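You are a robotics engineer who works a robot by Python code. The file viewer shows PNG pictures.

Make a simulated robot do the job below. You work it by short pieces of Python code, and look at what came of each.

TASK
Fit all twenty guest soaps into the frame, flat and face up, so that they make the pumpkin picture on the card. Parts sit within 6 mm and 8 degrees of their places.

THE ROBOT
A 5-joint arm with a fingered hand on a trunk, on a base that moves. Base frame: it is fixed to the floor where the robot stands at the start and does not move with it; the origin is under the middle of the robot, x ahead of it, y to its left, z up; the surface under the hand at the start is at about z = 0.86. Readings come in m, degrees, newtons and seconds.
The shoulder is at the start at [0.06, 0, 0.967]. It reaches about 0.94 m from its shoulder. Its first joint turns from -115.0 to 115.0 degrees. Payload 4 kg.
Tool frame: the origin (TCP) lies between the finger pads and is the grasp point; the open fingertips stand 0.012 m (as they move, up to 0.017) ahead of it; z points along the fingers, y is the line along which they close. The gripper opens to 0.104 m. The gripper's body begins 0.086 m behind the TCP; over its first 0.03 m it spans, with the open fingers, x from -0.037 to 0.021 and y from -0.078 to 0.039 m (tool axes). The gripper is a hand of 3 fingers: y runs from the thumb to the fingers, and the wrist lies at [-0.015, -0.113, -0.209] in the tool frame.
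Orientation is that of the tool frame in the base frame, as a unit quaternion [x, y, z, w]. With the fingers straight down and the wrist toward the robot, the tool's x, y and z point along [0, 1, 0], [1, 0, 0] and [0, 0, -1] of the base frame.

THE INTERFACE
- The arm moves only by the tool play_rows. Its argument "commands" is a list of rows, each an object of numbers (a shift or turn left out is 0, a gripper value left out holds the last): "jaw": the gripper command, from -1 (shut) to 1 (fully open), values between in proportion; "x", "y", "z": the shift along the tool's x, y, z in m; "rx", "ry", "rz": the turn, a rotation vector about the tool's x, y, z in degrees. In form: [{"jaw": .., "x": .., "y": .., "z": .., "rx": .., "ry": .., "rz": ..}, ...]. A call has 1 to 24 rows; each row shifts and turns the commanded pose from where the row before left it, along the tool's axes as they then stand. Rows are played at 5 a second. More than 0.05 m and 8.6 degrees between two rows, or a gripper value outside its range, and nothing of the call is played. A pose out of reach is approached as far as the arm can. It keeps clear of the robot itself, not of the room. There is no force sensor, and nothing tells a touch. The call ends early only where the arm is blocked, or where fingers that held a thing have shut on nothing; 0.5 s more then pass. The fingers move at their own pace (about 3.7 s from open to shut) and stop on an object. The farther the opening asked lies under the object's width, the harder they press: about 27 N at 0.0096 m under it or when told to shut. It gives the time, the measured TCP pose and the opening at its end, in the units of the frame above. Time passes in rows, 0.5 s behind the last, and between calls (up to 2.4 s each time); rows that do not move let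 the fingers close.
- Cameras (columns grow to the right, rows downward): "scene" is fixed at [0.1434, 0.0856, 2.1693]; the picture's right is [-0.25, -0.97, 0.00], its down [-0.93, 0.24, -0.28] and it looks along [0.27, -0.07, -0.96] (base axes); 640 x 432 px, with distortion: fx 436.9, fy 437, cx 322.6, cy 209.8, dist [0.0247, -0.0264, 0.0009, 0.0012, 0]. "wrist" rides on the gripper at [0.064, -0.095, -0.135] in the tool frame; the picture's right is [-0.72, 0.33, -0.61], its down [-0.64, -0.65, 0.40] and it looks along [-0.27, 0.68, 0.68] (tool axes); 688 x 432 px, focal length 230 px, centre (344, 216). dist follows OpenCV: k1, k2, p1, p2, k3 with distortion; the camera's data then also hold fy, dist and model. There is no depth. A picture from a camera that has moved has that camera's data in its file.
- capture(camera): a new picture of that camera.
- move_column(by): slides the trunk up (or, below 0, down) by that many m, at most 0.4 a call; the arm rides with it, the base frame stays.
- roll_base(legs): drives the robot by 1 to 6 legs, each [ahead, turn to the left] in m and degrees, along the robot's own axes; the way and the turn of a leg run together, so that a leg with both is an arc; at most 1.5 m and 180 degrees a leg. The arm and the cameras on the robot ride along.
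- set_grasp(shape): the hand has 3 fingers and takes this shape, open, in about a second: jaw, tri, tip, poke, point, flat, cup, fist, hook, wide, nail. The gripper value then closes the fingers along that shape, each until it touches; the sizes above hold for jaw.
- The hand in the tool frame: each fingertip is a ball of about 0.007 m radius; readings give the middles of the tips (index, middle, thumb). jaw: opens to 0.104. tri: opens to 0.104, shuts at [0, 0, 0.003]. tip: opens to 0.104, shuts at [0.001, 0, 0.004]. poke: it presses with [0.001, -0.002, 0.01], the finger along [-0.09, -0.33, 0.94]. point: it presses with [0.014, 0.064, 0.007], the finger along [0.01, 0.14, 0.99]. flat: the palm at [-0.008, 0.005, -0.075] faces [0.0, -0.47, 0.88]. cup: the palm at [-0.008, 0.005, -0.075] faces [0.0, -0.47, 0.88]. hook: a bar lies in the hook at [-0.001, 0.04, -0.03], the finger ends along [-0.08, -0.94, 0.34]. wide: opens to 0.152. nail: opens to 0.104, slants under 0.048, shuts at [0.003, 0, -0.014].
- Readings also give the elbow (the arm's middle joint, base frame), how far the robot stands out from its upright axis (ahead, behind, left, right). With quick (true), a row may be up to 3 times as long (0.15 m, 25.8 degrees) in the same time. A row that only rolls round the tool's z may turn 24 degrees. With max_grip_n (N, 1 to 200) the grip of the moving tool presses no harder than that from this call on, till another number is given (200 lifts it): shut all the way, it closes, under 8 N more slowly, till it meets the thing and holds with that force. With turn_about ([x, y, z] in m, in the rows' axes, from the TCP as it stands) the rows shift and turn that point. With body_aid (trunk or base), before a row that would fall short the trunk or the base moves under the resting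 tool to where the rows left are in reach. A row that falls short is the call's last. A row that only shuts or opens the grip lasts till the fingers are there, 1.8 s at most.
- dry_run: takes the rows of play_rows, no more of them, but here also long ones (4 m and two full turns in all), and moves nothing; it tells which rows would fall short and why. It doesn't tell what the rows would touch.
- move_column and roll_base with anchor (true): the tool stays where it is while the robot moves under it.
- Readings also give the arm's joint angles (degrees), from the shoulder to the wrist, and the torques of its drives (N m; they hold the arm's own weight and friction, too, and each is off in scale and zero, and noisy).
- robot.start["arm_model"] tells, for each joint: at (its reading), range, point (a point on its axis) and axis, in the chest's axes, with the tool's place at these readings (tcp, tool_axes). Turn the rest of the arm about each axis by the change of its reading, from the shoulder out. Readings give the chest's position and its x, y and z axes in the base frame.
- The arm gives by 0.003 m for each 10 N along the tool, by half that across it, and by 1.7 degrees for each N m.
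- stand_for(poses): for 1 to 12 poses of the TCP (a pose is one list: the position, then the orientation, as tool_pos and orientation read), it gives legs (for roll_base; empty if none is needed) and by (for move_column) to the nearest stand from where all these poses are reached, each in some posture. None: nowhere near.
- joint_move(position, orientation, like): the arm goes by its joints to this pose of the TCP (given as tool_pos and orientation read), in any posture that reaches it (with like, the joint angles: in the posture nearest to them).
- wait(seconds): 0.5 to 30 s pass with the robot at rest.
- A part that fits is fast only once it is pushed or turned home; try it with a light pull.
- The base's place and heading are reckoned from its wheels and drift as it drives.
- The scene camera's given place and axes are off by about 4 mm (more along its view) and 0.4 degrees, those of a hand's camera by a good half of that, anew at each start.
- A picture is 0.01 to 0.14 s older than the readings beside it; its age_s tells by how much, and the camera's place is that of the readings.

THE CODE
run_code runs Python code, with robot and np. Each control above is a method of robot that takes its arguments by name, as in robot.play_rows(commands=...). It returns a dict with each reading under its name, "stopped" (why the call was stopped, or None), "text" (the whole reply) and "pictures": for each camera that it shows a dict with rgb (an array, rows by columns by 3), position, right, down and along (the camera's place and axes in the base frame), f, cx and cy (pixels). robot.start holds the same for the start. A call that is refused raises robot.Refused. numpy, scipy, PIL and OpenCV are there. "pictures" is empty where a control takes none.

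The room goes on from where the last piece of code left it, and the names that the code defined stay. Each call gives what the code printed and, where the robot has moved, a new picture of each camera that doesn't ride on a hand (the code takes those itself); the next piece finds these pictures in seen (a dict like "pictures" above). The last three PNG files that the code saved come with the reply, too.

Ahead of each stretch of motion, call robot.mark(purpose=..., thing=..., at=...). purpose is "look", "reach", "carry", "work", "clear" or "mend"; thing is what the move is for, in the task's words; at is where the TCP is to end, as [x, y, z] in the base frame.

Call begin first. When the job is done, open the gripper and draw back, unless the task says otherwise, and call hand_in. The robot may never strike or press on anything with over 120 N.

Request:
begin()

```text
The code runs in /workdir/runs/start0.
t: 0.0
tool_pos: [0.6837, 0.0055, 1.2022]
orientation: [0.709, 0.705, -0.003, 0.003]
gripper_width: 0.1037
shape: jaw
fingertips: [[0.0059, 0.058, 0.0034], [-0.0108, 0.0588, 0.0036], [0.0001, -0.0589, 0.0016]]
joint angles: [0.9, 28.2, 0.0, 40.6, 0.0, 74.3, -0.8]
joint torques: [0.45, -17.64, -1.65, -8.0, -0.29, -0.4, -0.07]
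elbow: [0.2521, -0.0039, 1.2507]
trunk travel left (down, up): [-0.48, 0.51]
robot x, y, heading: [-0.0003, -0.0004, -0.0]
stands out: [0.76, 0.286, 0.326, 0.326]
chest position: [-0.001, 0.0014, 0.9679]
chest axes: [[1.0, 0.0, 0.0], [0.0, 1.0, -0.0001], [0.0, 0.0001, 1.0]]
at 0 s; pictures: scene
```

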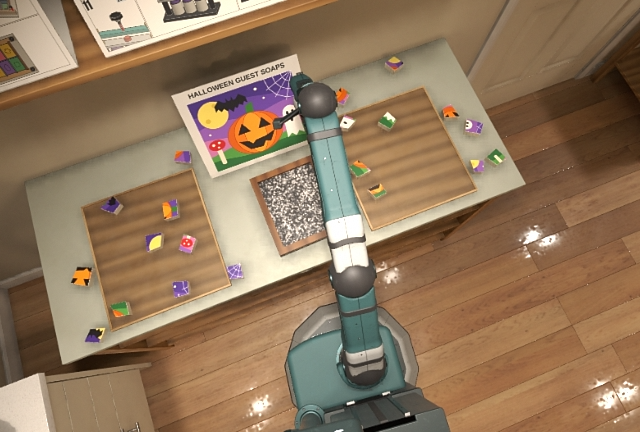

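```python
from PIL import Image
import cv2, json
s=robot.start
for k,v in s.items():
    if k not in('pictures','text'): print(k,v)
def save(p,name,scale=1,crop=None):
    a=p['rgb'] if isinstance(p,dict) else p
    if crop: a=a[crop[1]:crop[3],crop[0]:crop[2]]
    im=Image.fromarray(a)
    if scale!=1: im=im.resize((int(im.width*scale),int(im.height*scale)),Image.LANCZOS)
    im.save(name)
sc0=robot.capture(camera='scene')['pictures']['scene']
r=robot.capture(camera='wrist'); w0=r['pictures']['wrist']
print({k:v for k,v in sc0.items() if k!='rgb'})
print({k:v for k,v in w0.items() if k!='rgb'})
print(r['text'])
save(sc0,'a.png',2.5); save(w0,'b.png',2)
```

```text
stopped None
t 0.0
tool_pos [0.6837, 0.0055, 1.2022]
orientation [0.709, 0.705, -0.003, 0.003]
gripper_width 0.1037
shape jaw
fingertips [[0.0059, 0.058, 0.0034], [-0.0108, 0.0588, 0.0036], [0.0001, -0.0589, 0.0016]]
joint angles [0.9, 28.2, 0.0, 40.6, 0.0, 74.3, -0.8]
joint torques [0.45, -17.64, -1.65, -8.0, -0.29, -0.4, -0.07]
elbow [0.2521, -0.0039, 1.2507]
trunk travel left (down, up) [-0.48, 0.51]
robot x, y, heading [-0.0003, -0.0004, -0.0]
stands out [0.76, 0.286, 0.326, 0.326]
chest position [-0.001, 0.0014, 0.9679]
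chest axes [[1.0, 0.0, 0.0], [0.0, 1.0, -0.0001], [0.0, 0.0001, 1.0]]
arm_model {'at': [0.95, 28.17, 0.0, 40.57, 0.0, 74.27, -0.77], 'range': [[-112.0, 112.0], [-18.0, 155.0], [0.0, 0.0], [2.0, 147.0], [0.0, 0.0], [-115.0, 115.0], [-172.0, 172.0]], 'point': [[0.06, -0.0001, -0.0999], [0.06, -0.0001, 0.0001], [0.108, -0.0009, 0.0898], [0.2531, -0.0033, 0.2816], [0.3453, -0.0048, 0.3576], [0.57, -0.0085, 0.4451], [0.6121, -0.0092, 0.3892]], 'axis': [[0.0, 0.0001, -1.0], [0.0165, 0.9999, 0.0001], [0.0, 0.0, 0.0], [0.0165, 0.9999, 0.0001], [0.0, 0.0, 0.0], [0.0165, 0.9999, 0.0001], [0.6017, -0.0099, -0.7987]], 'slides': [False, False, False, False, False, False, False], 'tcp': [0.6835, 0.0042, 0.2357], 'tool_axes': [[0.0057, 1.0, -0.008], [1.0, -0.0057, -0.0001], [-0.0002, -0.008, -1.0]]}
{'position': array([0.1434, 0.0856, 2.1693]), 'right': array([-0.2463, -0.9692,  0.    ]), 'down': array([-0.9311,  0.2366, -0.2776]), 'along': array([ 0.269 , -0.0684, -0.9607]), 'f': 436.9, 'cx': 322.6, 'cy': 209.8, 'fy': 437.0, 'dist': array([ 0.0247, -0.0264,  0.0009,  0.0012,  0.    ]), 'model': 'radial', 'age_s': 0.024}
{'position': array([0.5892, 0.0717, 1.3387]), 'right': array([ 0.3234, -0.7164,  0.6182]), 'down': array([-0.6576, -0.64  , -0.3976]), 'along': array([ 0.6805, -0.2779, -0.6781]), 'f': 230.4, 'cx': 344.0, 'cy': 216.0, 'age_s': 0.041}
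taken
at 0 s; pictures: a.png, b.png
```

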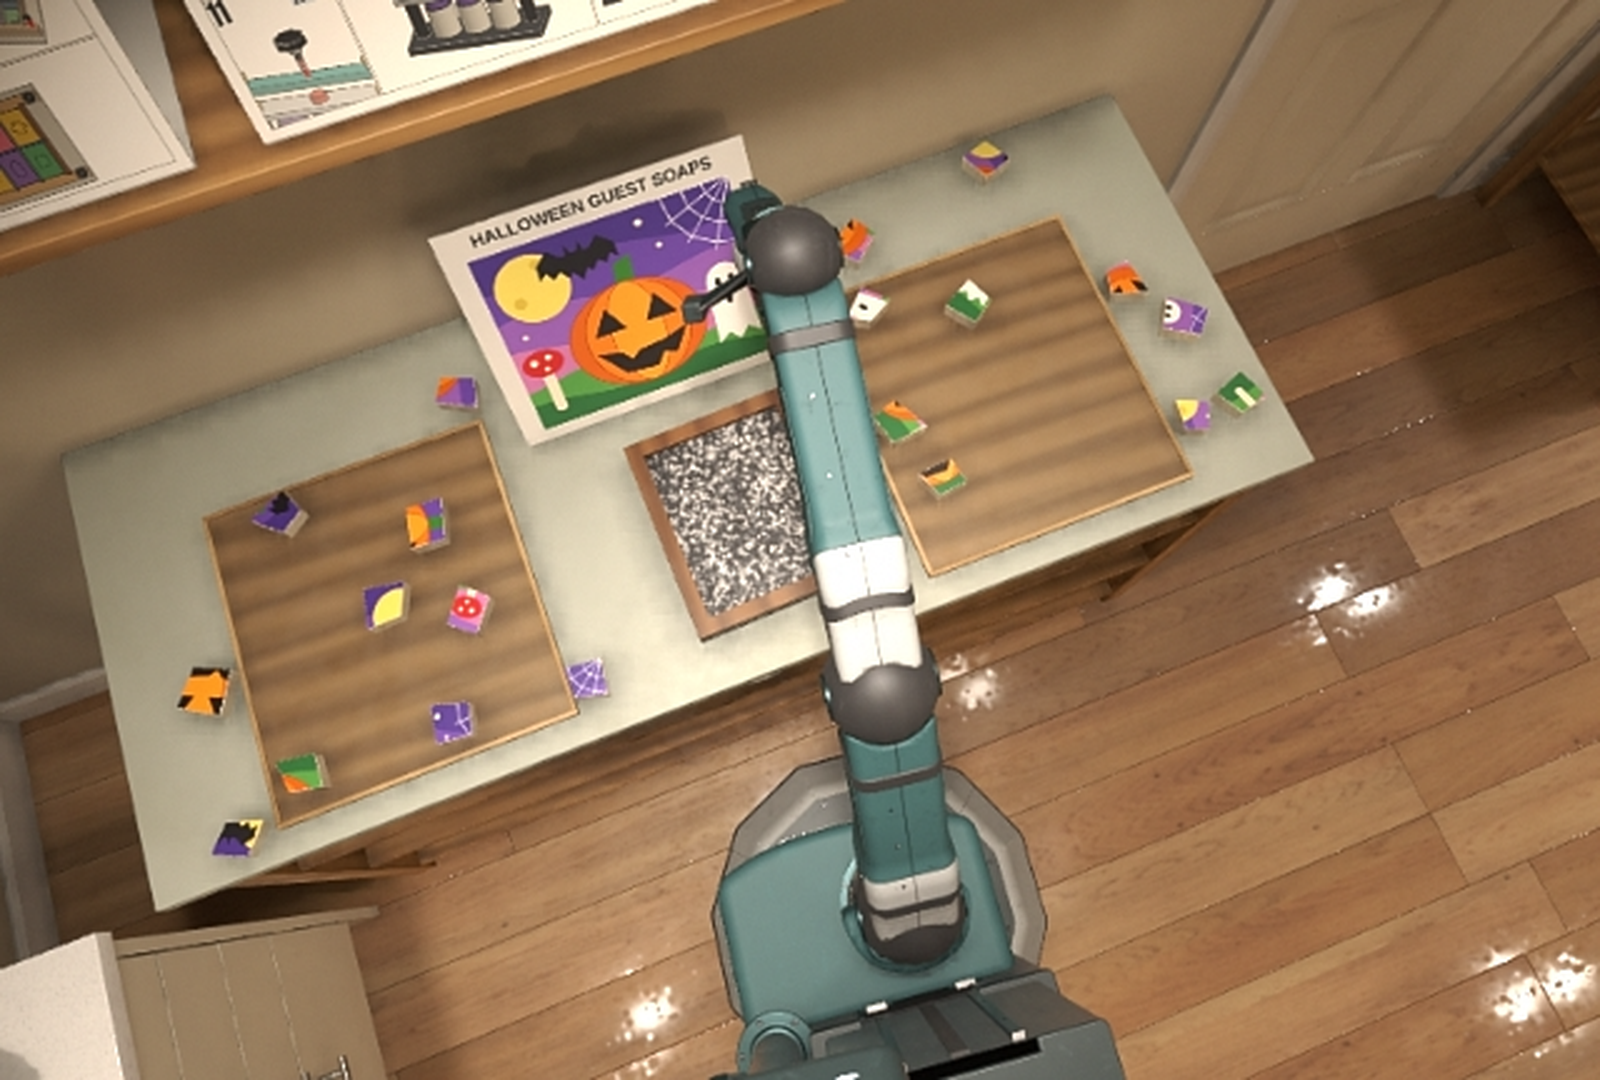

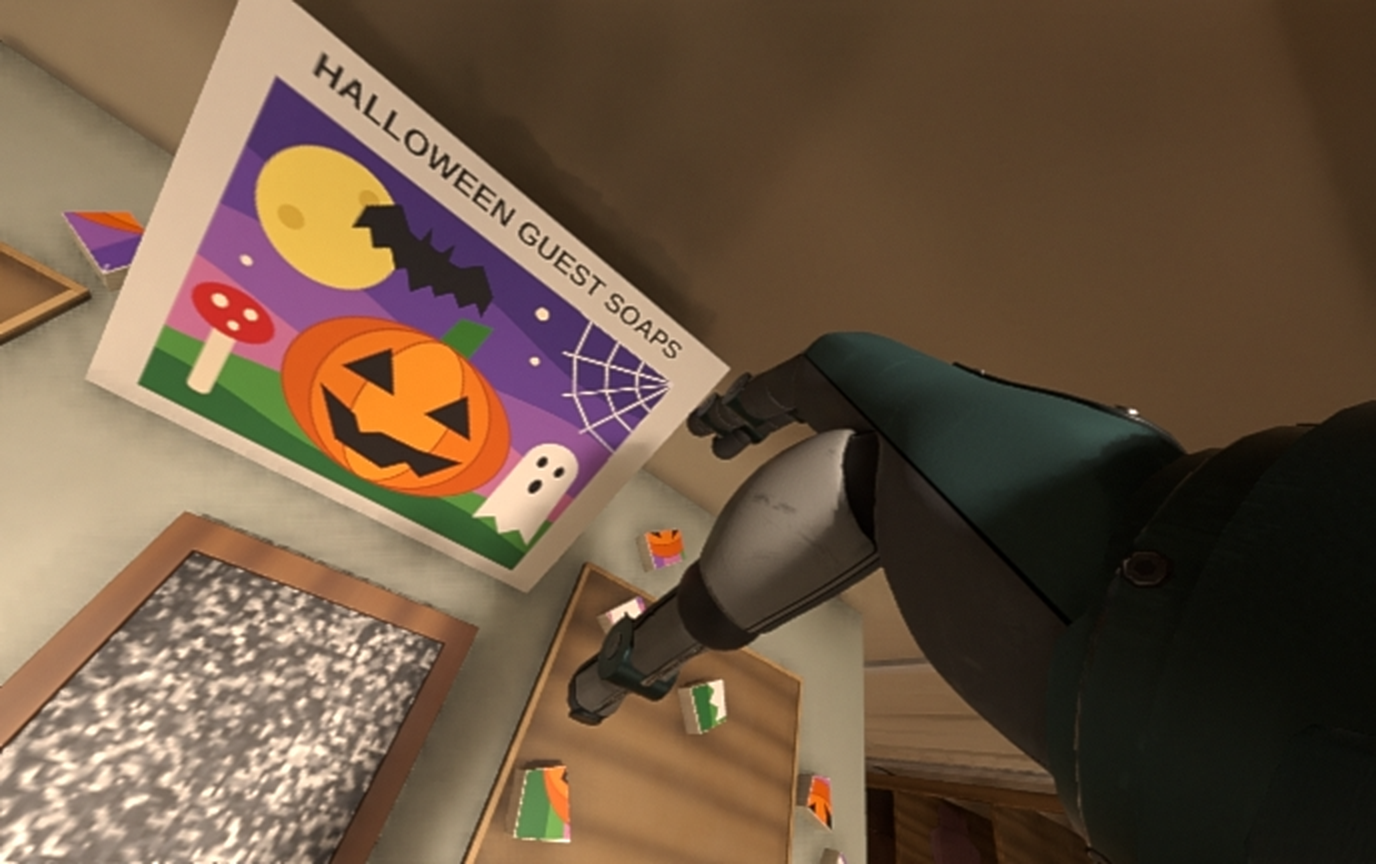

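```python
from scipy.spatial.transform import Rotation as Rot
def Rcam(p): 
    M=np.array([p['right'],p['down'],p['along']],float)
    u,_,vt=np.linalg.svd(M); return u@vt
def proj(p,P):
    P=np.asarray(P,float); sh=P.shape[:-1]
    c=(P.reshape(-1,3)-p['position'])@Rcam(p).T
    z=np.where(c[:,2]>1e-3,c[:,2],np.nan)
    x=c[:,0]/z;y=c[:,1]/z
    if 'dist' in p:
        k1,k2,p1,p2,k3=p['dist']; r2=x*x+y*y; f=1+k1*r2+k2*r2**2+k3*r2**3
        x,y=x*f+2*p1*x*y+p2*(r2+2*x*x), y*f+p1*(r2+2*y*y)+2*p2*x*y
    return np.stack([x*p['f']+p['cx'],y*p.get('fy',p['f'])+p['cy']],-1).reshape(sh+(2,))
def ray(p,uv):
    uv=np.asarray(uv,float).reshape(-1,2)
    K=np.array([[p['f'],0,p['cx']],[0,p.get('fy',p['f']),p['cy']],[0,0,1]])
    n=cv2.undistortPoints(uv.reshape(-1,1,2),K,np.array(p.get('dist',np.zeros(5)),float)).reshape(-1,2)
    d=np.c_[n,np.ones(len(n))]@Rcam(p)
    return d/np.linalg.norm(d,axis=1)[:,None]
def back(p,uv,z):
    d=ray(p,uv); t=(z-p['position'][2])/d[:,2]
    return np.squeeze(p['position']+d*t[:,None])
def tri(obs):
    A=np.zeros((3,3));b=np.zeros(3)
    for p,uv in obs:
        d=ray(p,uv)[0]; M=np.eye(3)-np.outer(d,d); A+=M;b+=M@p['position']
    X=np.linalg.solve(A,b)
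    return X,[np.round(proj(p,X)-uv,1) for p,uv in obs]
def ortho(p,x0,x1,y0,y1,z,res=0.001,interp=cv2.INTER_CUBIC):
    xs=np.arange(x1,x0,-res); ys=np.arange(y1,y0,-res)
    X,Y=np.meshgrid(xs,ys,indexing='ij')
    uv=np.nan_to_num(proj(p,np.stack([X,Y,np.full_like(X,z)],-1)),nan=-100).astype(np.float32)
    return cv2.remap(p['rgb'],uv[...,0],uv[...,1],interp)
def cap(cam,n=1):
    ps=[robot.capture(camera=cam)['pictures'][cam] for i in range(n)]
    p=dict(ps[-1]); p['rgb']=np.clip(np.mean([q['rgb'].astype(float) for q in ps],0)+.5,0,255).astype(np.uint8)
    return p
a=cap('scene'); print(np.abs(a['rgb'].astype(int)-sc0['rgb']).mean())
print(robot.capture(camera='wrist').keys())
save(ortho(sc0,0.25,0.95,-0.85,0.9,0.88,0.001),'a.png')
save(w0,'b.png',4,(20,0,380,310))
save(sc0,'c.png',7,(165,45,345,265))
```

```text
0.937647087191358
dict_keys(['stopped', 'text', 'taken', 'pictures'])
at 0 s; pictures: a.png, b.png, c.png
```

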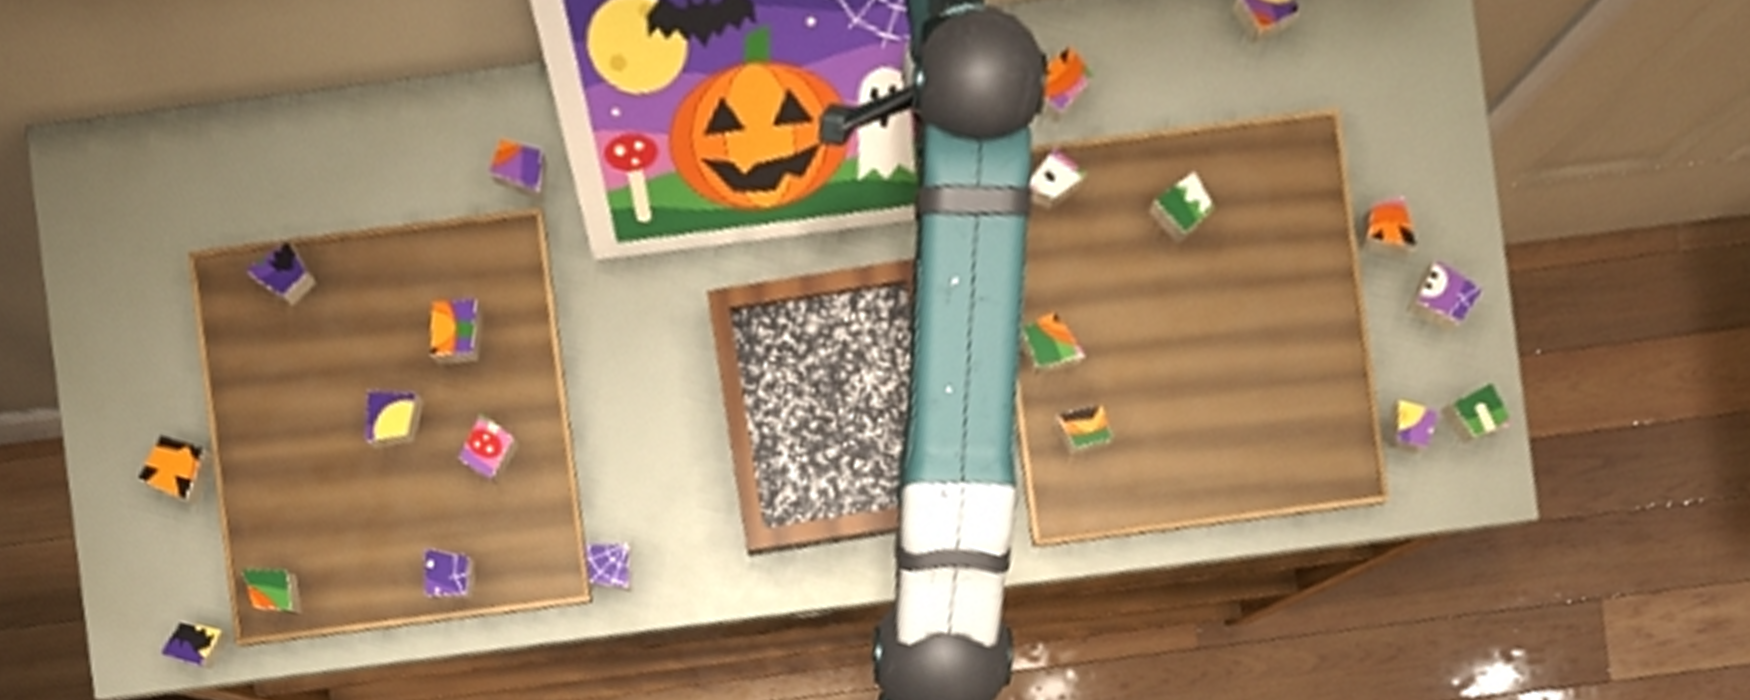

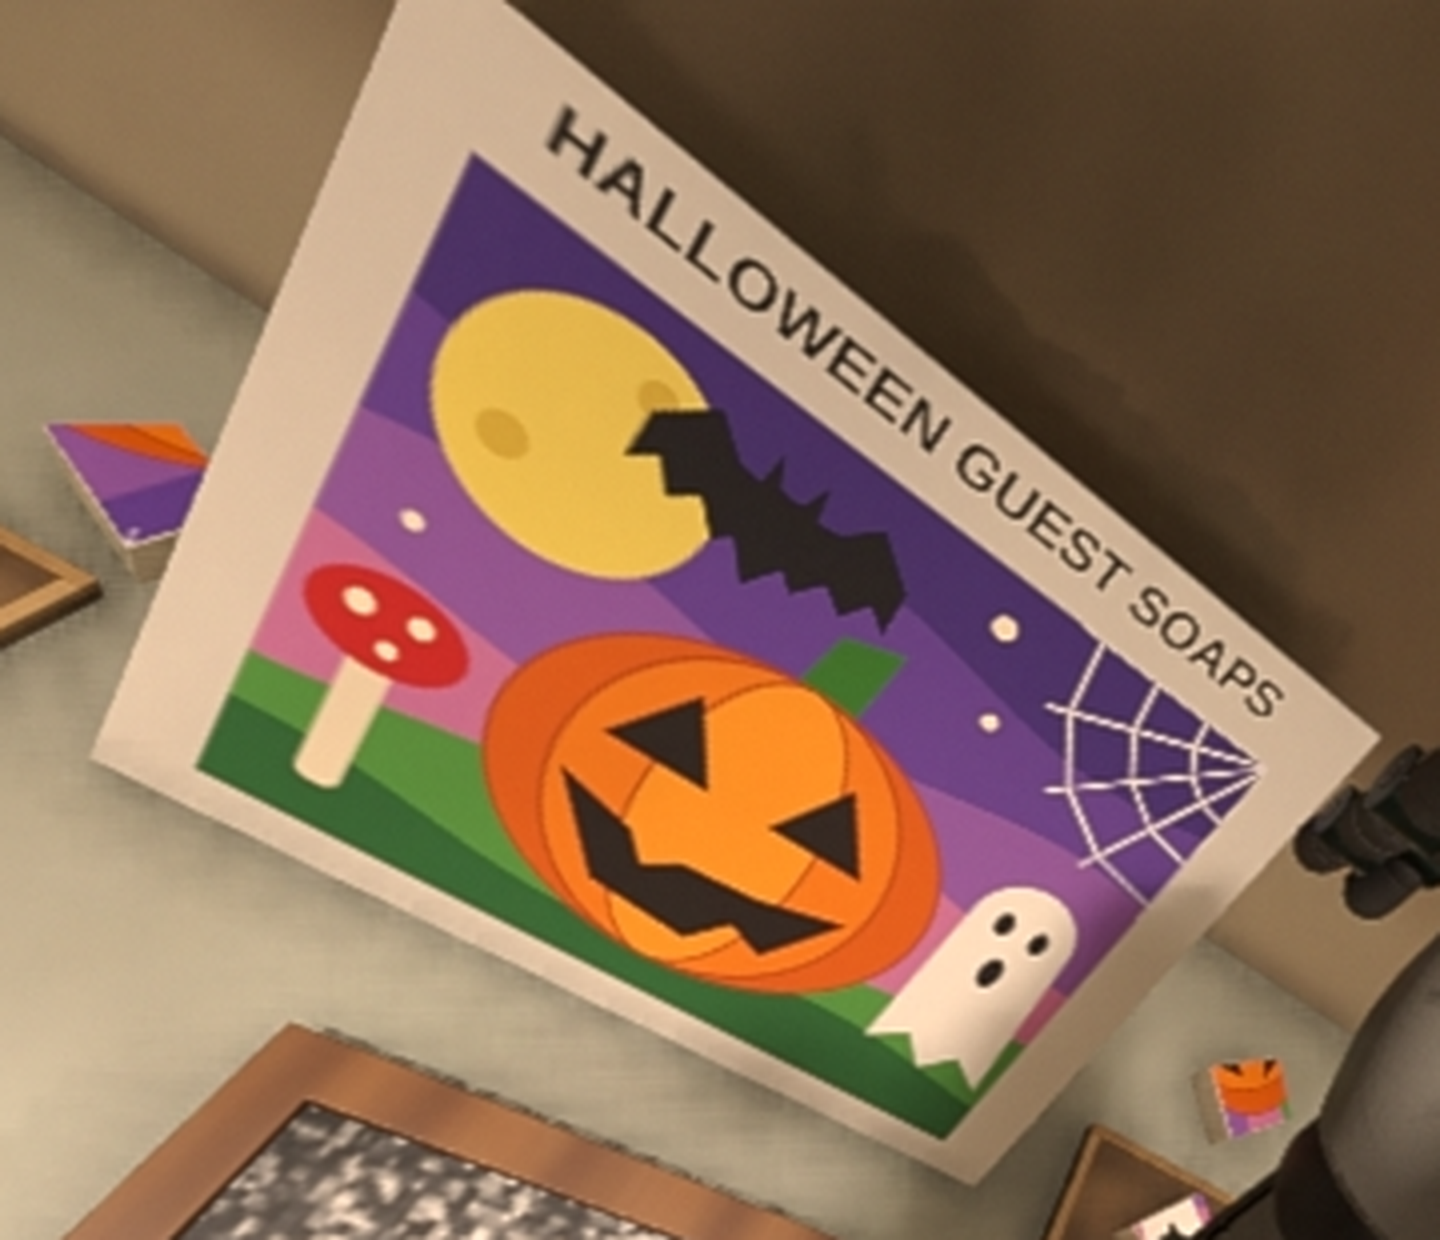

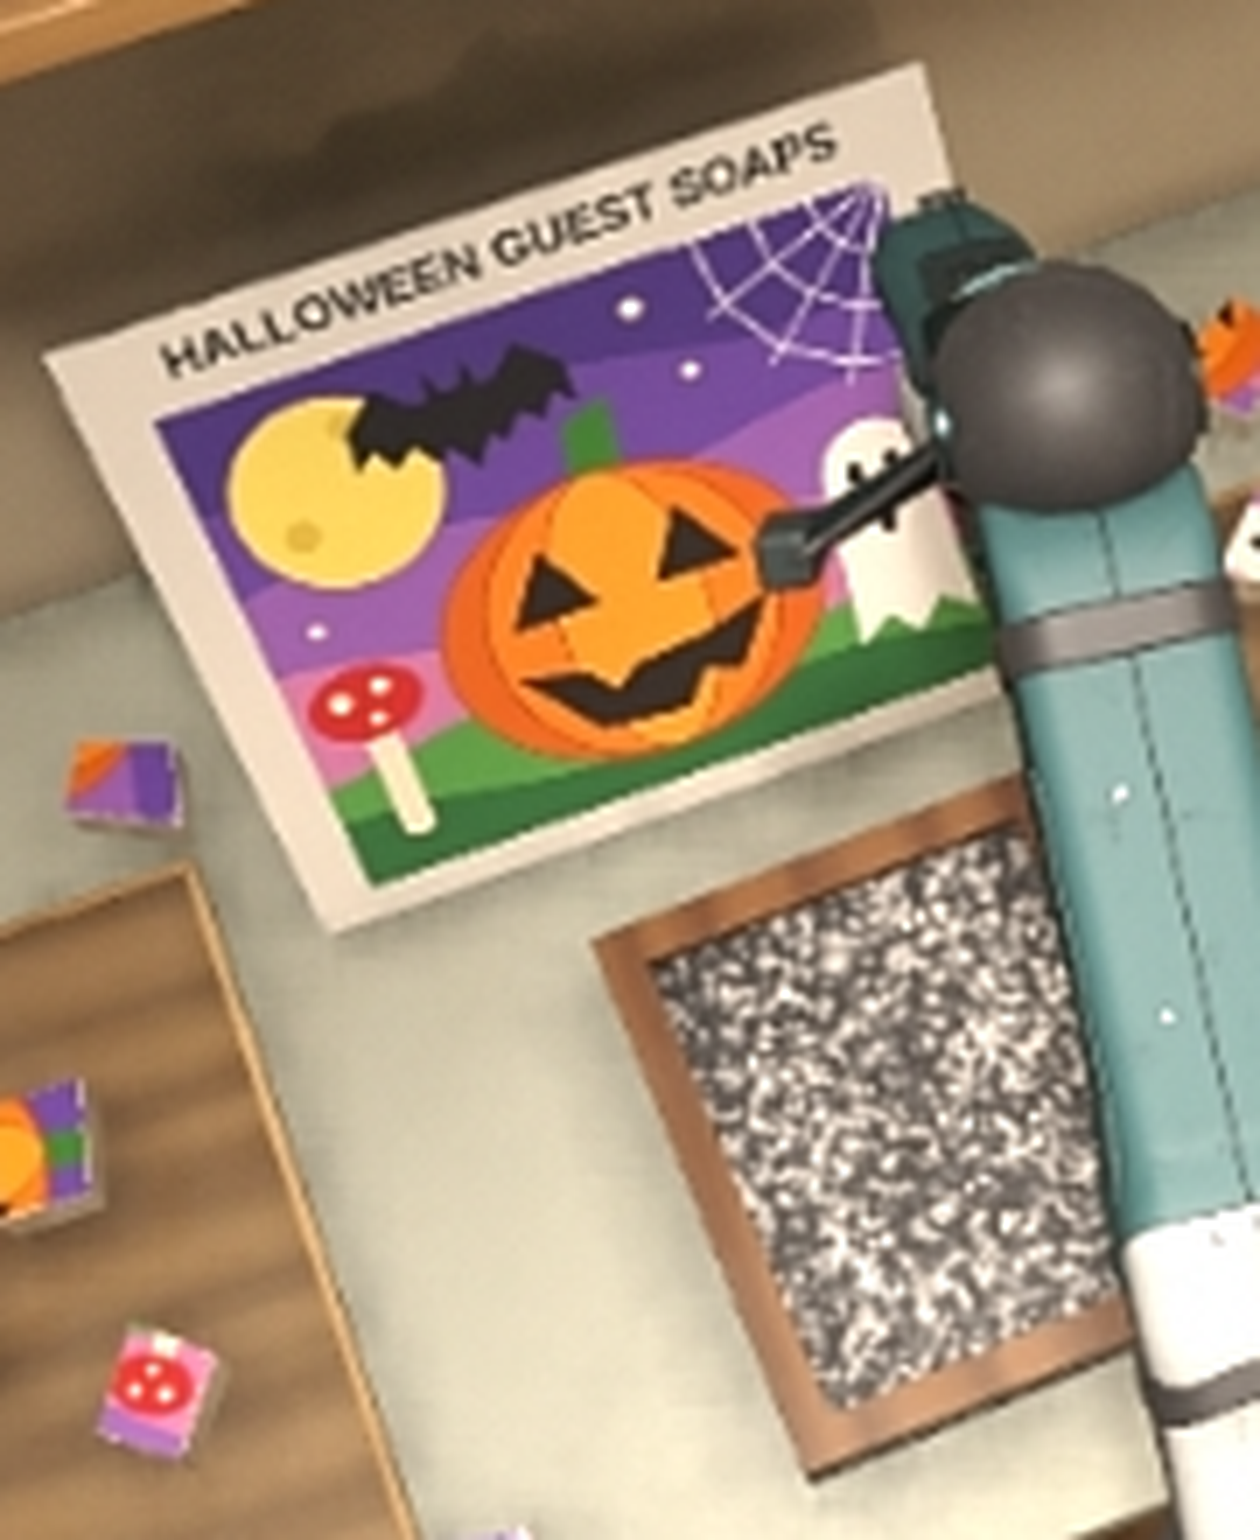

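```python
sc0=cap('scene',6); w0=cap('wrist',6)
def zp(X,s,o): return np.array(o)+(np.array(X,float)+.5)/s-.5
cw=zp([(471,150),(1268,768),(945,1141),(196,768)],4,(20,0))
cs=zp([(154,423),(880,178),(0,0),(371,889)],7,(165,45))
for i in (0,1,3): print(tri([(w0,cw[i]),(sc0,cs[i])]))
for a,b in [((91,755),(333,936)),((1381,737),(920,62)),((291,1022),(590,942)),((305,1100),(648,964)),((48,424),(66,810)),((127,548),(180,820))]:
    print(tri([(w0,zp(a,4,(20,0))),(sc0,zp(b,7,(165,45)))]))
H=cv2.getPerspectiveTransform(np.float32([(0,0),(1250,0),(1250,1000),(0,1000)]),np.float32(cw))
card=cv2.warpPerspective(w0['rgb'],H,(1250,1000),flags=cv2.INTER_CUBIC|cv2.WARP_INVERSE_MAP)
K=np.array([[230.4,0,343.5],[0,230.4,215.5],[0,0,1]])
G=np.linalg.inv(K)@H; print(np.linalg.norm(G[:,0])*1250/np.linalg.norm(G[:,1])/1000, G[:,0]@G[:,1]/np.linalg.norm(G[:,0])/np.linalg.norm(G[:,1]))
save(card,'a.png')
px=[(182,157),(112,205),(170,209),(154,241),(187,243),(82,276),(181,288),(235,271),(121,309),(95,335),(394,63),(341,96),(347,122),(387,120),(450,112),(473,126),(496,156),(477,165),(360,168),(377,190)]
P0=back(sc0,px,0.885)
print(P0.round(3))
tiles=[]
for i,P in enumerate(P0):
    t=ortho(sc0,P[0]-.05,P[0]+.05,P[1]-.05,P[1]+.05,0.885,0.1/300)[:300,:300].copy()
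    cv2.putText(t,str(i),(5,25),0,0.9,(255,255,255),2); tiles.append(t)
save(np.vstack([np.hstack(tiles[i*5:i*5+5]) for i in range(4)]),'b.png')
save(w0,'c.png',4,(0,240,440,432))
```

```text
(array([0.82500222, 0.29701022, 1.0970823 ]), [array([ 0.1, -0. ]), array([-0.,  0.])])
(array([ 0.86894182, -0.00167674,  1.08929355]), [array([0.6, 1.4]), array([-0.9, -0.2])])
(array([0.70749061, 0.28393092, 0.88434411]), [array([-0.5,  1.3]), array([-0.4, -0.5])])
(array([0.69435853, 0.30650549, 0.87575034]), [array([-0.9,  2.2]), array([-0.7, -0.8])])
(array([ 0.89404441, -0.02678086,  1.12216221]), [array([0.4, 1.1]), array([-0.7, -0.2])])
(array([0.65546807, 0.1942047 , 0.89160284]), [array([0.3, 1.8]), array([-0.7, -0.4])])
(array([0.63882115, 0.17171928, 0.89156013]), [array([0.7, 1.8]), array([-0.8, -0.3])])
(array([0.77494203, 0.40769808, 0.89213875]), [array([-1. ,  0.9]), array([-0.2, -0.5])])
(array([0.7560858 , 0.35872939, 0.89193271]), [array([-0.1,  0.1]), array([-0. , -0.1])])
1.254436729826126 0.004311652995743077
[[ 0.781  0.383  0.885]
 [ 0.677  0.615  0.885]
 [ 0.621  0.446  0.885]
 [ 0.533  0.507  0.885]
 [ 0.503  0.413  0.885]
 [ 0.482  0.725  0.885]
 [ 0.376  0.451  0.885]
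 [ 0.385  0.29   0.885]
 [ 0.359  0.626  0.885]
 [ 0.306  0.706  0.885]
 [ 0.944 -0.367  0.885]
 [ 0.867 -0.161  0.885]
 [ 0.771 -0.156  0.885]
 [ 0.746 -0.283  0.885]
 [ 0.723 -0.49   0.885]
 [ 0.657 -0.545  0.885]
 [ 0.54  -0.58   0.885]
 [ 0.526 -0.512  0.885]
 [ 0.607 -0.154  0.885]
 [ 0.523 -0.185  0.885]]
at 0 s; pictures: a.png, b.png, c.png
```

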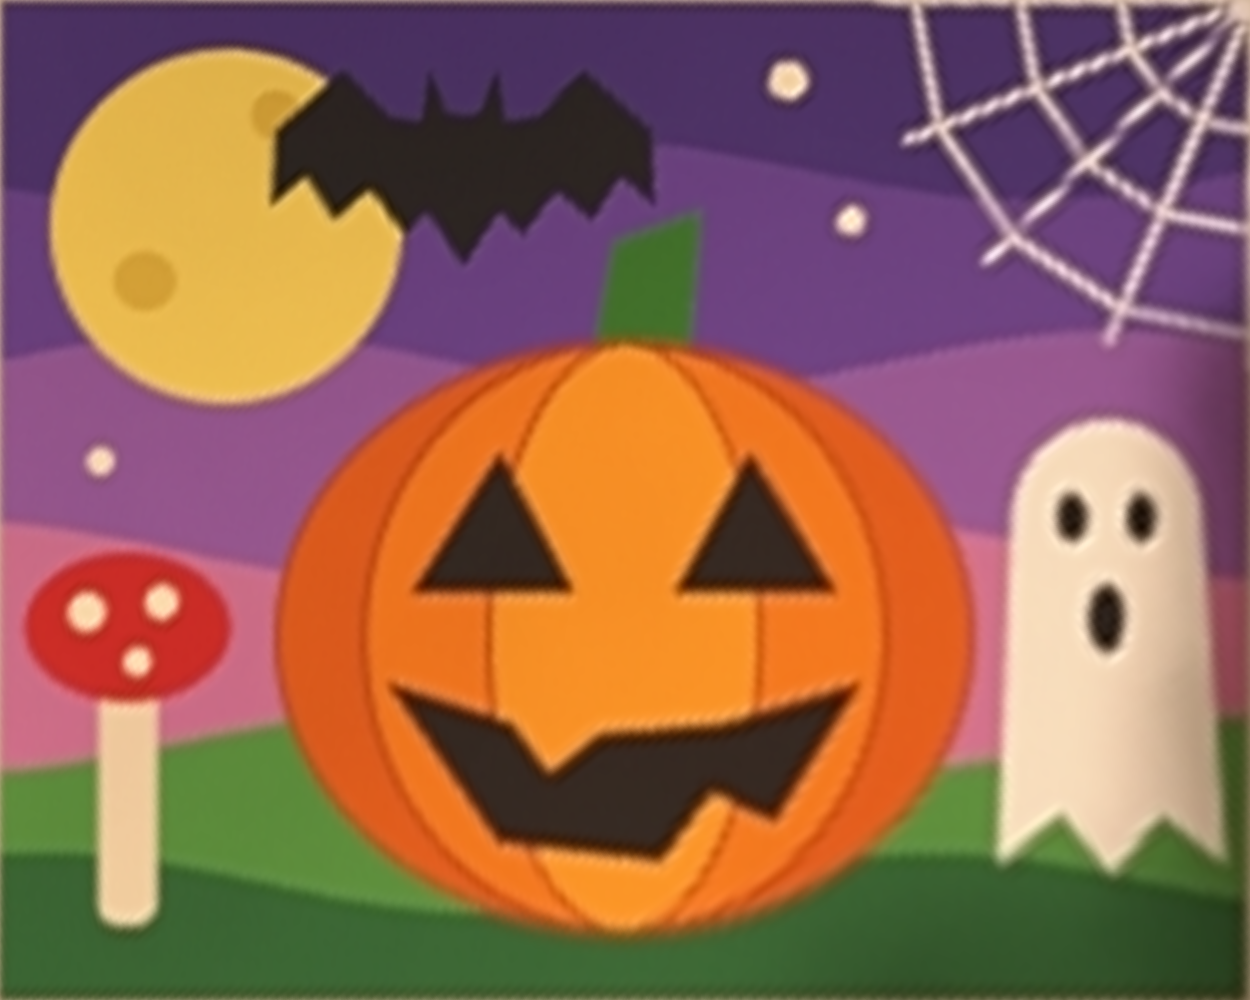

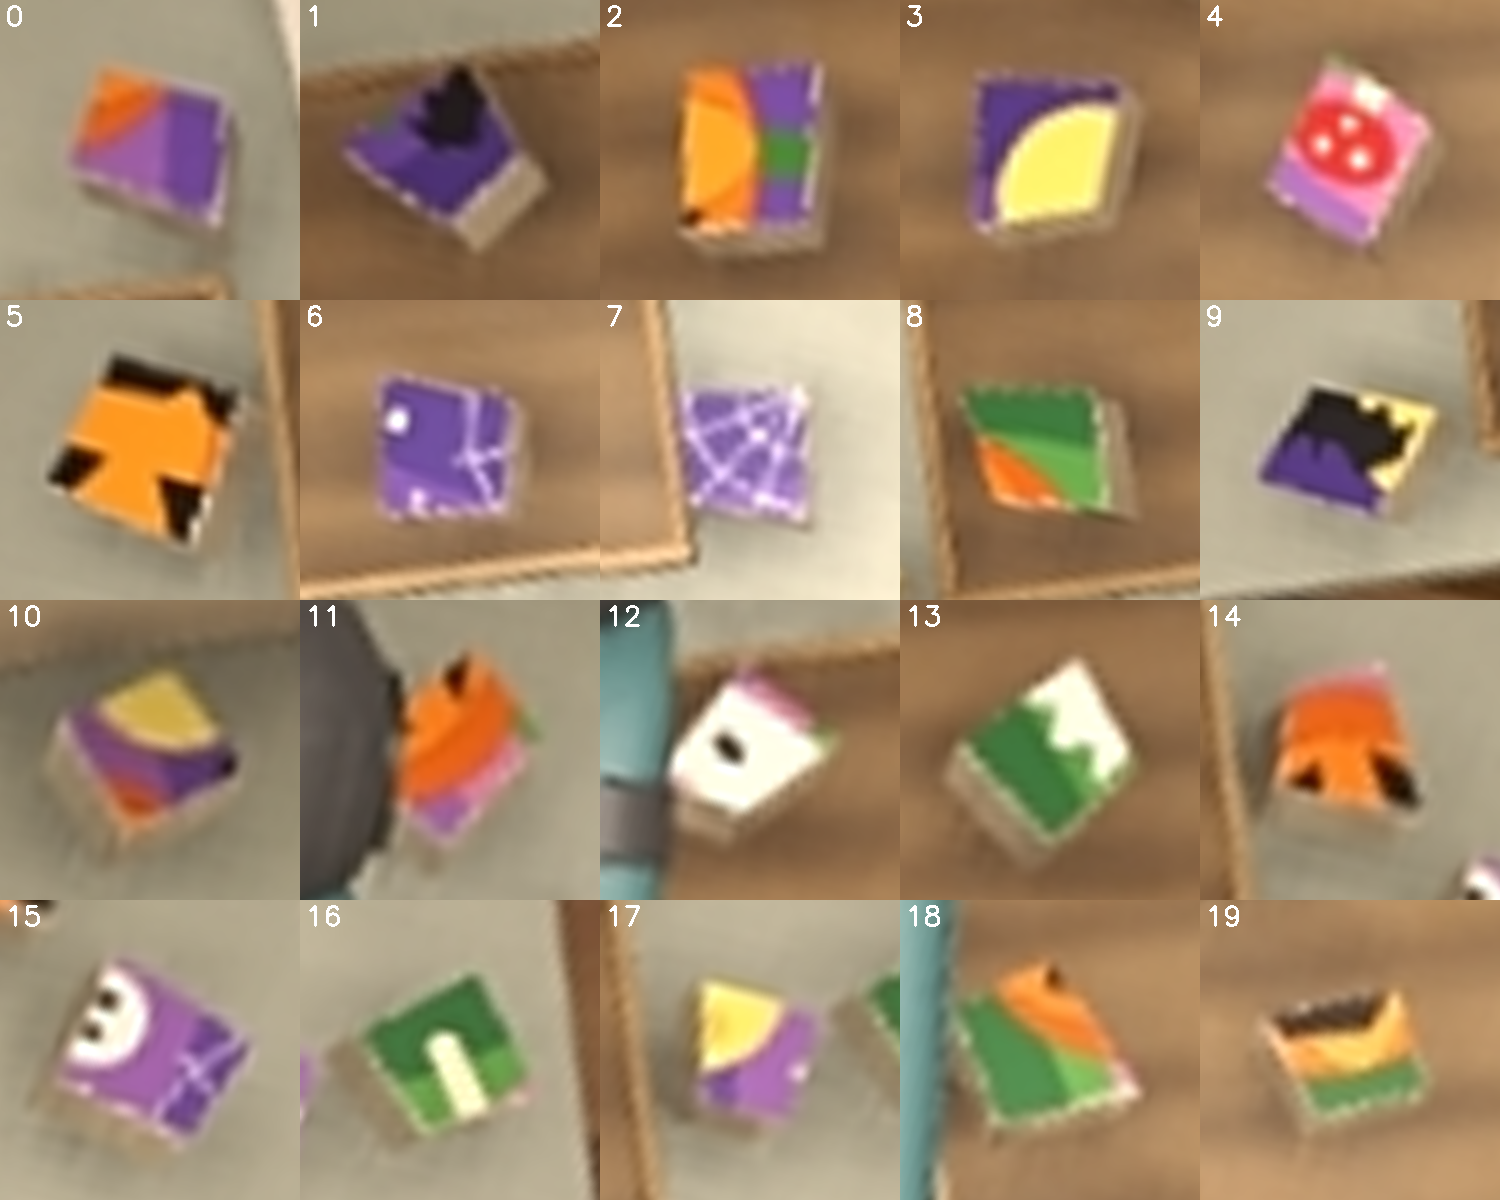

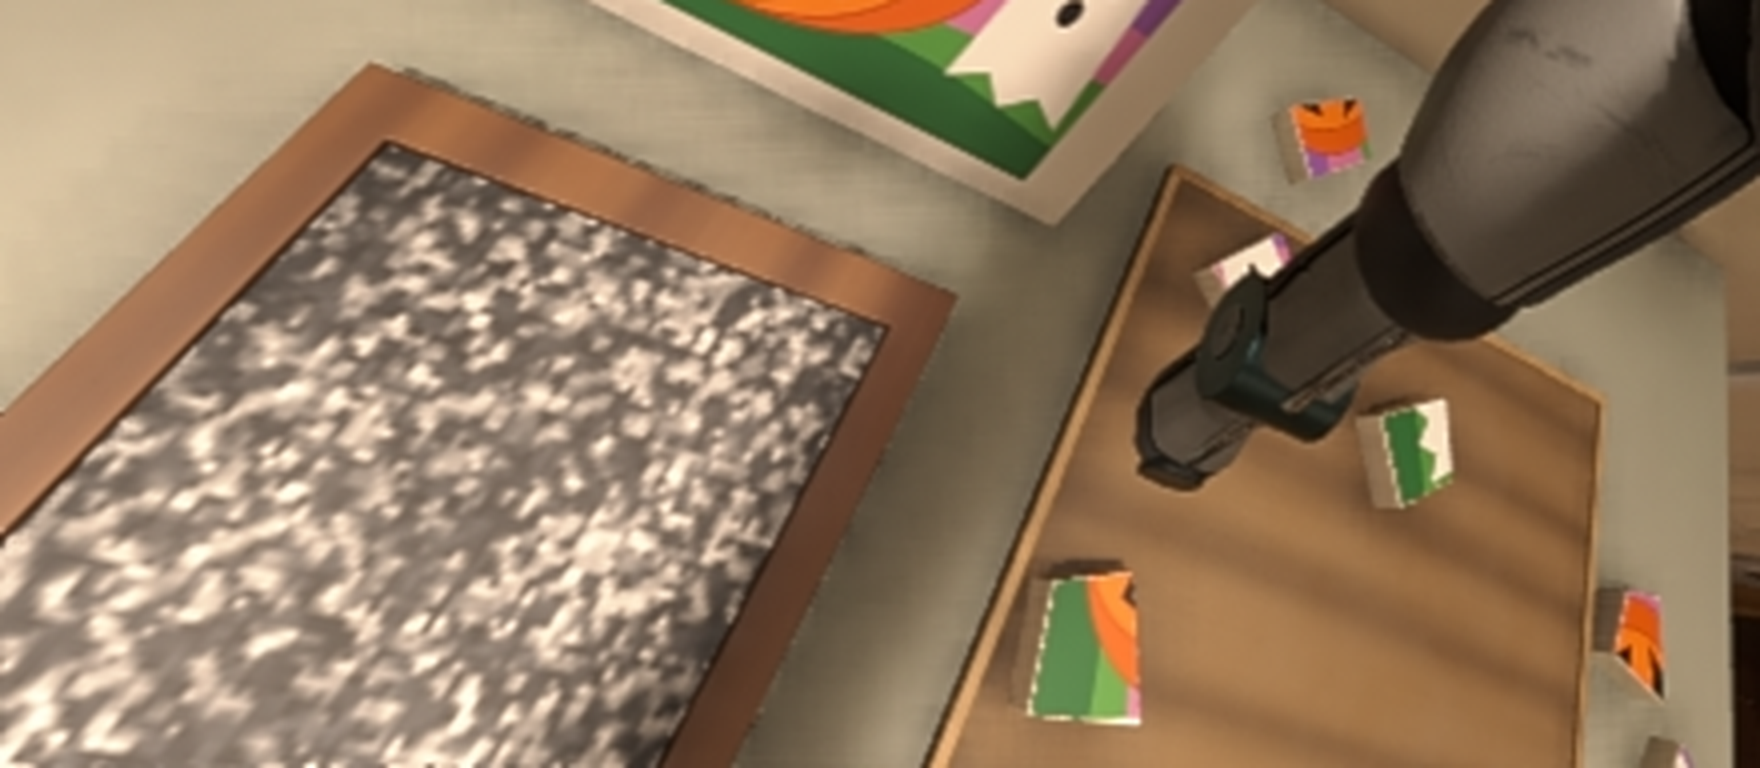

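```python
C={0:[(107,66),(230,95),(219,226),(70,163)],1:[(463,62),(517,150),(449,226),(342,152)],2:[(688,68),(822,62),(808,222),(679,232)],3:[(977,75),(1122,82),(1100,210),(975,230)],4:[(1333,58),(1433,128),(1368,245),(1266,190)],
5:[(112,354),(241,390),(195,547),(48,480)],6:[(382,374),(513,398),(505,513),(378,520)],7:[(684,393),(805,385),(808,521),(690,508)],8:[(960,388),(1098,388),(1110,511),(997,503)],9:[(1314,384),(1438,408),(1383,515),(1256,475)],
10:[(170,668),(240,768),(128,828),(63,718)],11:[(478,648),(542,738),(445,842),(370,755)],12:[(745,662),(838,738),(730,818),(665,768)],13:[(1078,657),(1138,765),(1055,845),(962,750)],14:[(1290,687),(1385,662),(1420,808),(1277,789)],
15:[(113,958),(250,1045),(192,1138),(55,1082)],16:[(476,974),(537,1097),(425,1135),(360,1030)],17:[(705,980),(822,1012),(785,1122),(696,1112)],18:[(1050,962),(1140,1095),(1002,1129),(955,1000)],19:[(1267,1017),(1400,990),(1430,1092),(1315,1117)]}
CW={}
for i,c in C.items():
    c=np.array(c,float)-[(i%5)*300,(i//5)*300]
    CW[i]=np.c_[P0[i,0]+.05-c[:,1]/3000,P0[i,1]+.05-c[:,0]/3000]
area=sum(cv2.contourArea(np.float32(c*1000)) for c in CW.values()); per=sum(cv2.arcLength(np.float32(c*1000),True) for c in CW.values())
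print(area,per)
for z in (0.875,0.885):
    f=back(w0,zp([(385,141),(890,326),(371,62),(957,295)],4,(0,240)),z); print(f.round(4),np.linalg.norm(f[0]-f[1]),np.linalg.norm(f[2]-f[3]))
    f=back(sc0,zp([(648,964),(838,1412),(590,942),(808,1475)],7,(165,45)),z); print(f.round(4),np.linalg.norm(f[0]-f[1]),np.linalg.norm(f[2]-f[3]))
cell={3:(0,0),9:(0,1),1:(0,2),6:(0,3),7:(0,4),17:(1,0),10:(1,1),2:(1,2),0:(1,3),15:(1,4),4:(2,0),14:(2,1),5:(2,2),11:(2,3),12:(2,4),16:(3,0),18:(3,1),19:(3,2),8:(3,3),13:(3,4)}
# picture frame: X up (away from robot), Y left, origin at the centre
def R2(a): a=np.radians(a); return np.array([[np.cos(a),-np.sin(a)],[np.sin(a),np.cos(a)]])
cardb=cv2.GaussianBlur(card,(0,0),7).astype(np.float32)
def samp(img,uv): 
    uv=np.asarray(uv,np.float32); return cv2.remap(img,uv[...,0].reshape(-1,uv.shape[-2]),uv[...,1].reshape(-1,uv.shape[-2]),cv2.INTER_LINEAR,borderMode=cv2.BORDER_REPLICATE).reshape(uv.shape[:-1]+(-1,))
def cuv(q,W): return np.stack([625-q[...,1]/W*1250,500-q[...,0]/W*1250],-1)
from scipy.optimize import minimize, least_squares
def match(i,rc,W):
    c=CW[i]; m=c.mean(0); g=np.linspace(.1,.9,14); a,b=[t.ravel()[:,None] for t in np.meshgrid(g,g)]
    pts=(1-a)*(1-b)*c[0]+a*(1-b)*c[1]+a*b*c[2]+(1-a)*b*c[3]
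    I=samp(sc0['rgb'].astype(np.float32),proj(sc0,np.c_[pts,np.full(len(pts),.885)]))
    q0=np.array([(1.5-rc[0])*W/5,(2-rc[1])*W/5])
    def cost(x):
        T=samp(cardb,cuv((pts-m)@R2(x[2]).T+q0+np.array(x[:2])/1000,W))
        k=(T*I).sum(0)/(T*T).sum(0)
        return np.sqrt(((np.minimum(T*k,255)-I)**2).mean())
    best=sorted([(cost((dx,dy,t)),dx,dy,t) for t in range(-180,180,10) for dx in(-6,0,6) for dy in (-6,0,6)])[:3]
    rs=[minimize(cost,b[1:],method='Nelder-Mead',options=dict(initial_simplex=np.array(b[1:])+np.r_[np.zeros((1,3)),np.diag([2,2,5.])],xatol=.05,fatol=.01)) for b in best]
    r=min(rs,key=lambda r:r.fun); return r.fun,q0+r.x[:2]/1000,r.x[2]
for W in (0.24,0.25,0.26,0.27):
    M={i:match(i,cell[i],W) for i in range(20)}; print(W,np.mean([m[0] for m in M.values()]))
W=.25
M={i:match(i,cell[i],W) for i in range(20)}
for i in range(20): print(i,cell[i],round(M[i][0],1),M[i][1].round(4),round(M[i][2],1))
for i,rc in [(14,(2,3)),(11,(2,1)),(18,(3,3)),(8,(3,1))]: print(i,rc,match(i,rc,W))
im=card.copy()
for i in range(20):
    q=(CW[i]-CW[i].mean(0))@R2(M[i][2]).T+M[i][1]
    cv2.polylines(im,[np.int32(cuv(q,W))],True,(0,255,255),2); cv2.putText(im,str(i),tuple(np.int32(cuv(M[i][1],W))),0,1,(255,255,255),2)
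save(im,'a.png')
print(robot.dry_run(commands=[{'z':0.2},{'rz':20},{'rz':20}])['text'])
save(sc0,'b.png',4,(0,200,480,432))
```

```text
36305.22352134017 3435.8743686676025
[[ 0.6419  0.1776  0.875 ]
 [ 0.671  -0.0029  0.875 ]
 [ 0.6596  0.2009  0.875 ]
 [ 0.694  -0.0193  0.875 ]] 0.18285851935921008 0.2229081806511438
[[0.6437 0.1706 0.875 ]
 [0.4235 0.1334 0.875 ]
 [0.6603 0.1937 0.875 ]
 [0.4    0.1519 0.875 ]] 0.2232747814160011 0.26368025673909956
[[ 0.6407  0.1753  0.885 ]
 [ 0.6693 -0.0013  0.885 ]
 [ 0.658   0.1981  0.885 ]
 [ 0.6917 -0.0174  0.885 ]] 0.17891505333895535 0.21810101695368542
[[0.6398 0.1699 0.885 ]
 [0.4213 0.133  0.885 ]
 [0.6564 0.1928 0.885 ]
 [0.398  0.1514 0.885 ]] 0.22154971936380308 0.2616430145484243
0.24 16.952884483337403
0.25 17.880333876609804
0.26 19.026695561408996
0.27 19.803874707221986
0 (1, 3) 9.4 [ 0.0241 -0.0511] 102.6
1 (0, 2) 6.8 [ 0.0765 -0.0028] 132.0
2 (1, 2) 12.1 [ 0.028  -0.0014] 85.3
3 (0, 0) 14.3 [0.0774 0.0948] -9.7
4 (2, 0) 24.3 [-0.0225  0.1041] -150.7
5 (2, 2) 22.6 [-0.0298  0.0045] -165.0
6 (0, 3) 20.1 [ 0.0756 -0.0525] 8.6
7 (0, 4) 32.8 [ 0.0757 -0.1028] -3.1
8 (3, 3) 19.9 [-0.0857 -0.0367] -118.3
9 (0, 1) 19.1 [0.0753 0.0508] -164.5
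10 (1, 1) 11.6 [0.0294 0.0552] 61.2
11 (2, 3) 18.9 [-0.0267 -0.0569] 54.1
12 (2, 4) 18.4 [-0.0275 -0.0996] -53.7
13 (3, 4) 18.2 [-0.0734 -0.102 ] 55.1
14 (2, 1) 15.5 [-0.0266  0.0516] 75.8
15 (1, 4) 21.1 [ 0.0194 -0.0836] 155.7
16 (3, 0) 12.0 [-0.0758  0.0997] 154.2
17 (1, 0) 14.4 [0.0257 0.103 ] -75.3
18 (3, 1) 26.0 [-0.0641  0.0589] -9.6
19 (3, 2) 20.1 [-0.0791  0.0008] -12.3
14 (2, 3) (np.float64(12.811643600463867), array([-0.02751831, -0.05133037]), np.float64(-90.97659975244531))
11 (2, 1) (np.float64(15.756226539611816), array([-0.02731589,  0.0594758 ]), np.float64(-128.90860837834396))
18 (3, 3) (np.float64(16.46585464477539), array([-0.07350639, -0.0485303 ]), np.float64(71.10494126313785))
8 (3, 1) (np.float64(8.677595138549805), array([-0.07798756,  0.04952909]), np.float64(-178.53059902139802))
would fall short: row 2, 3 (row 2: the arm can't take that pose from this posture; short by 0.002 m and 18.0 degrees; no clear posture reaches the last pose from here; with body_aid the robot looks for a place from which the rows are in reach)
fingertips at the last pose, as now bent (base frame): [[0.732, -0.03, 1.0], [0.721, -0.044, 0.999], [0.639, 0.041, 1.001]]
at 0 s; pictures: scene, a.png, b.png
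```

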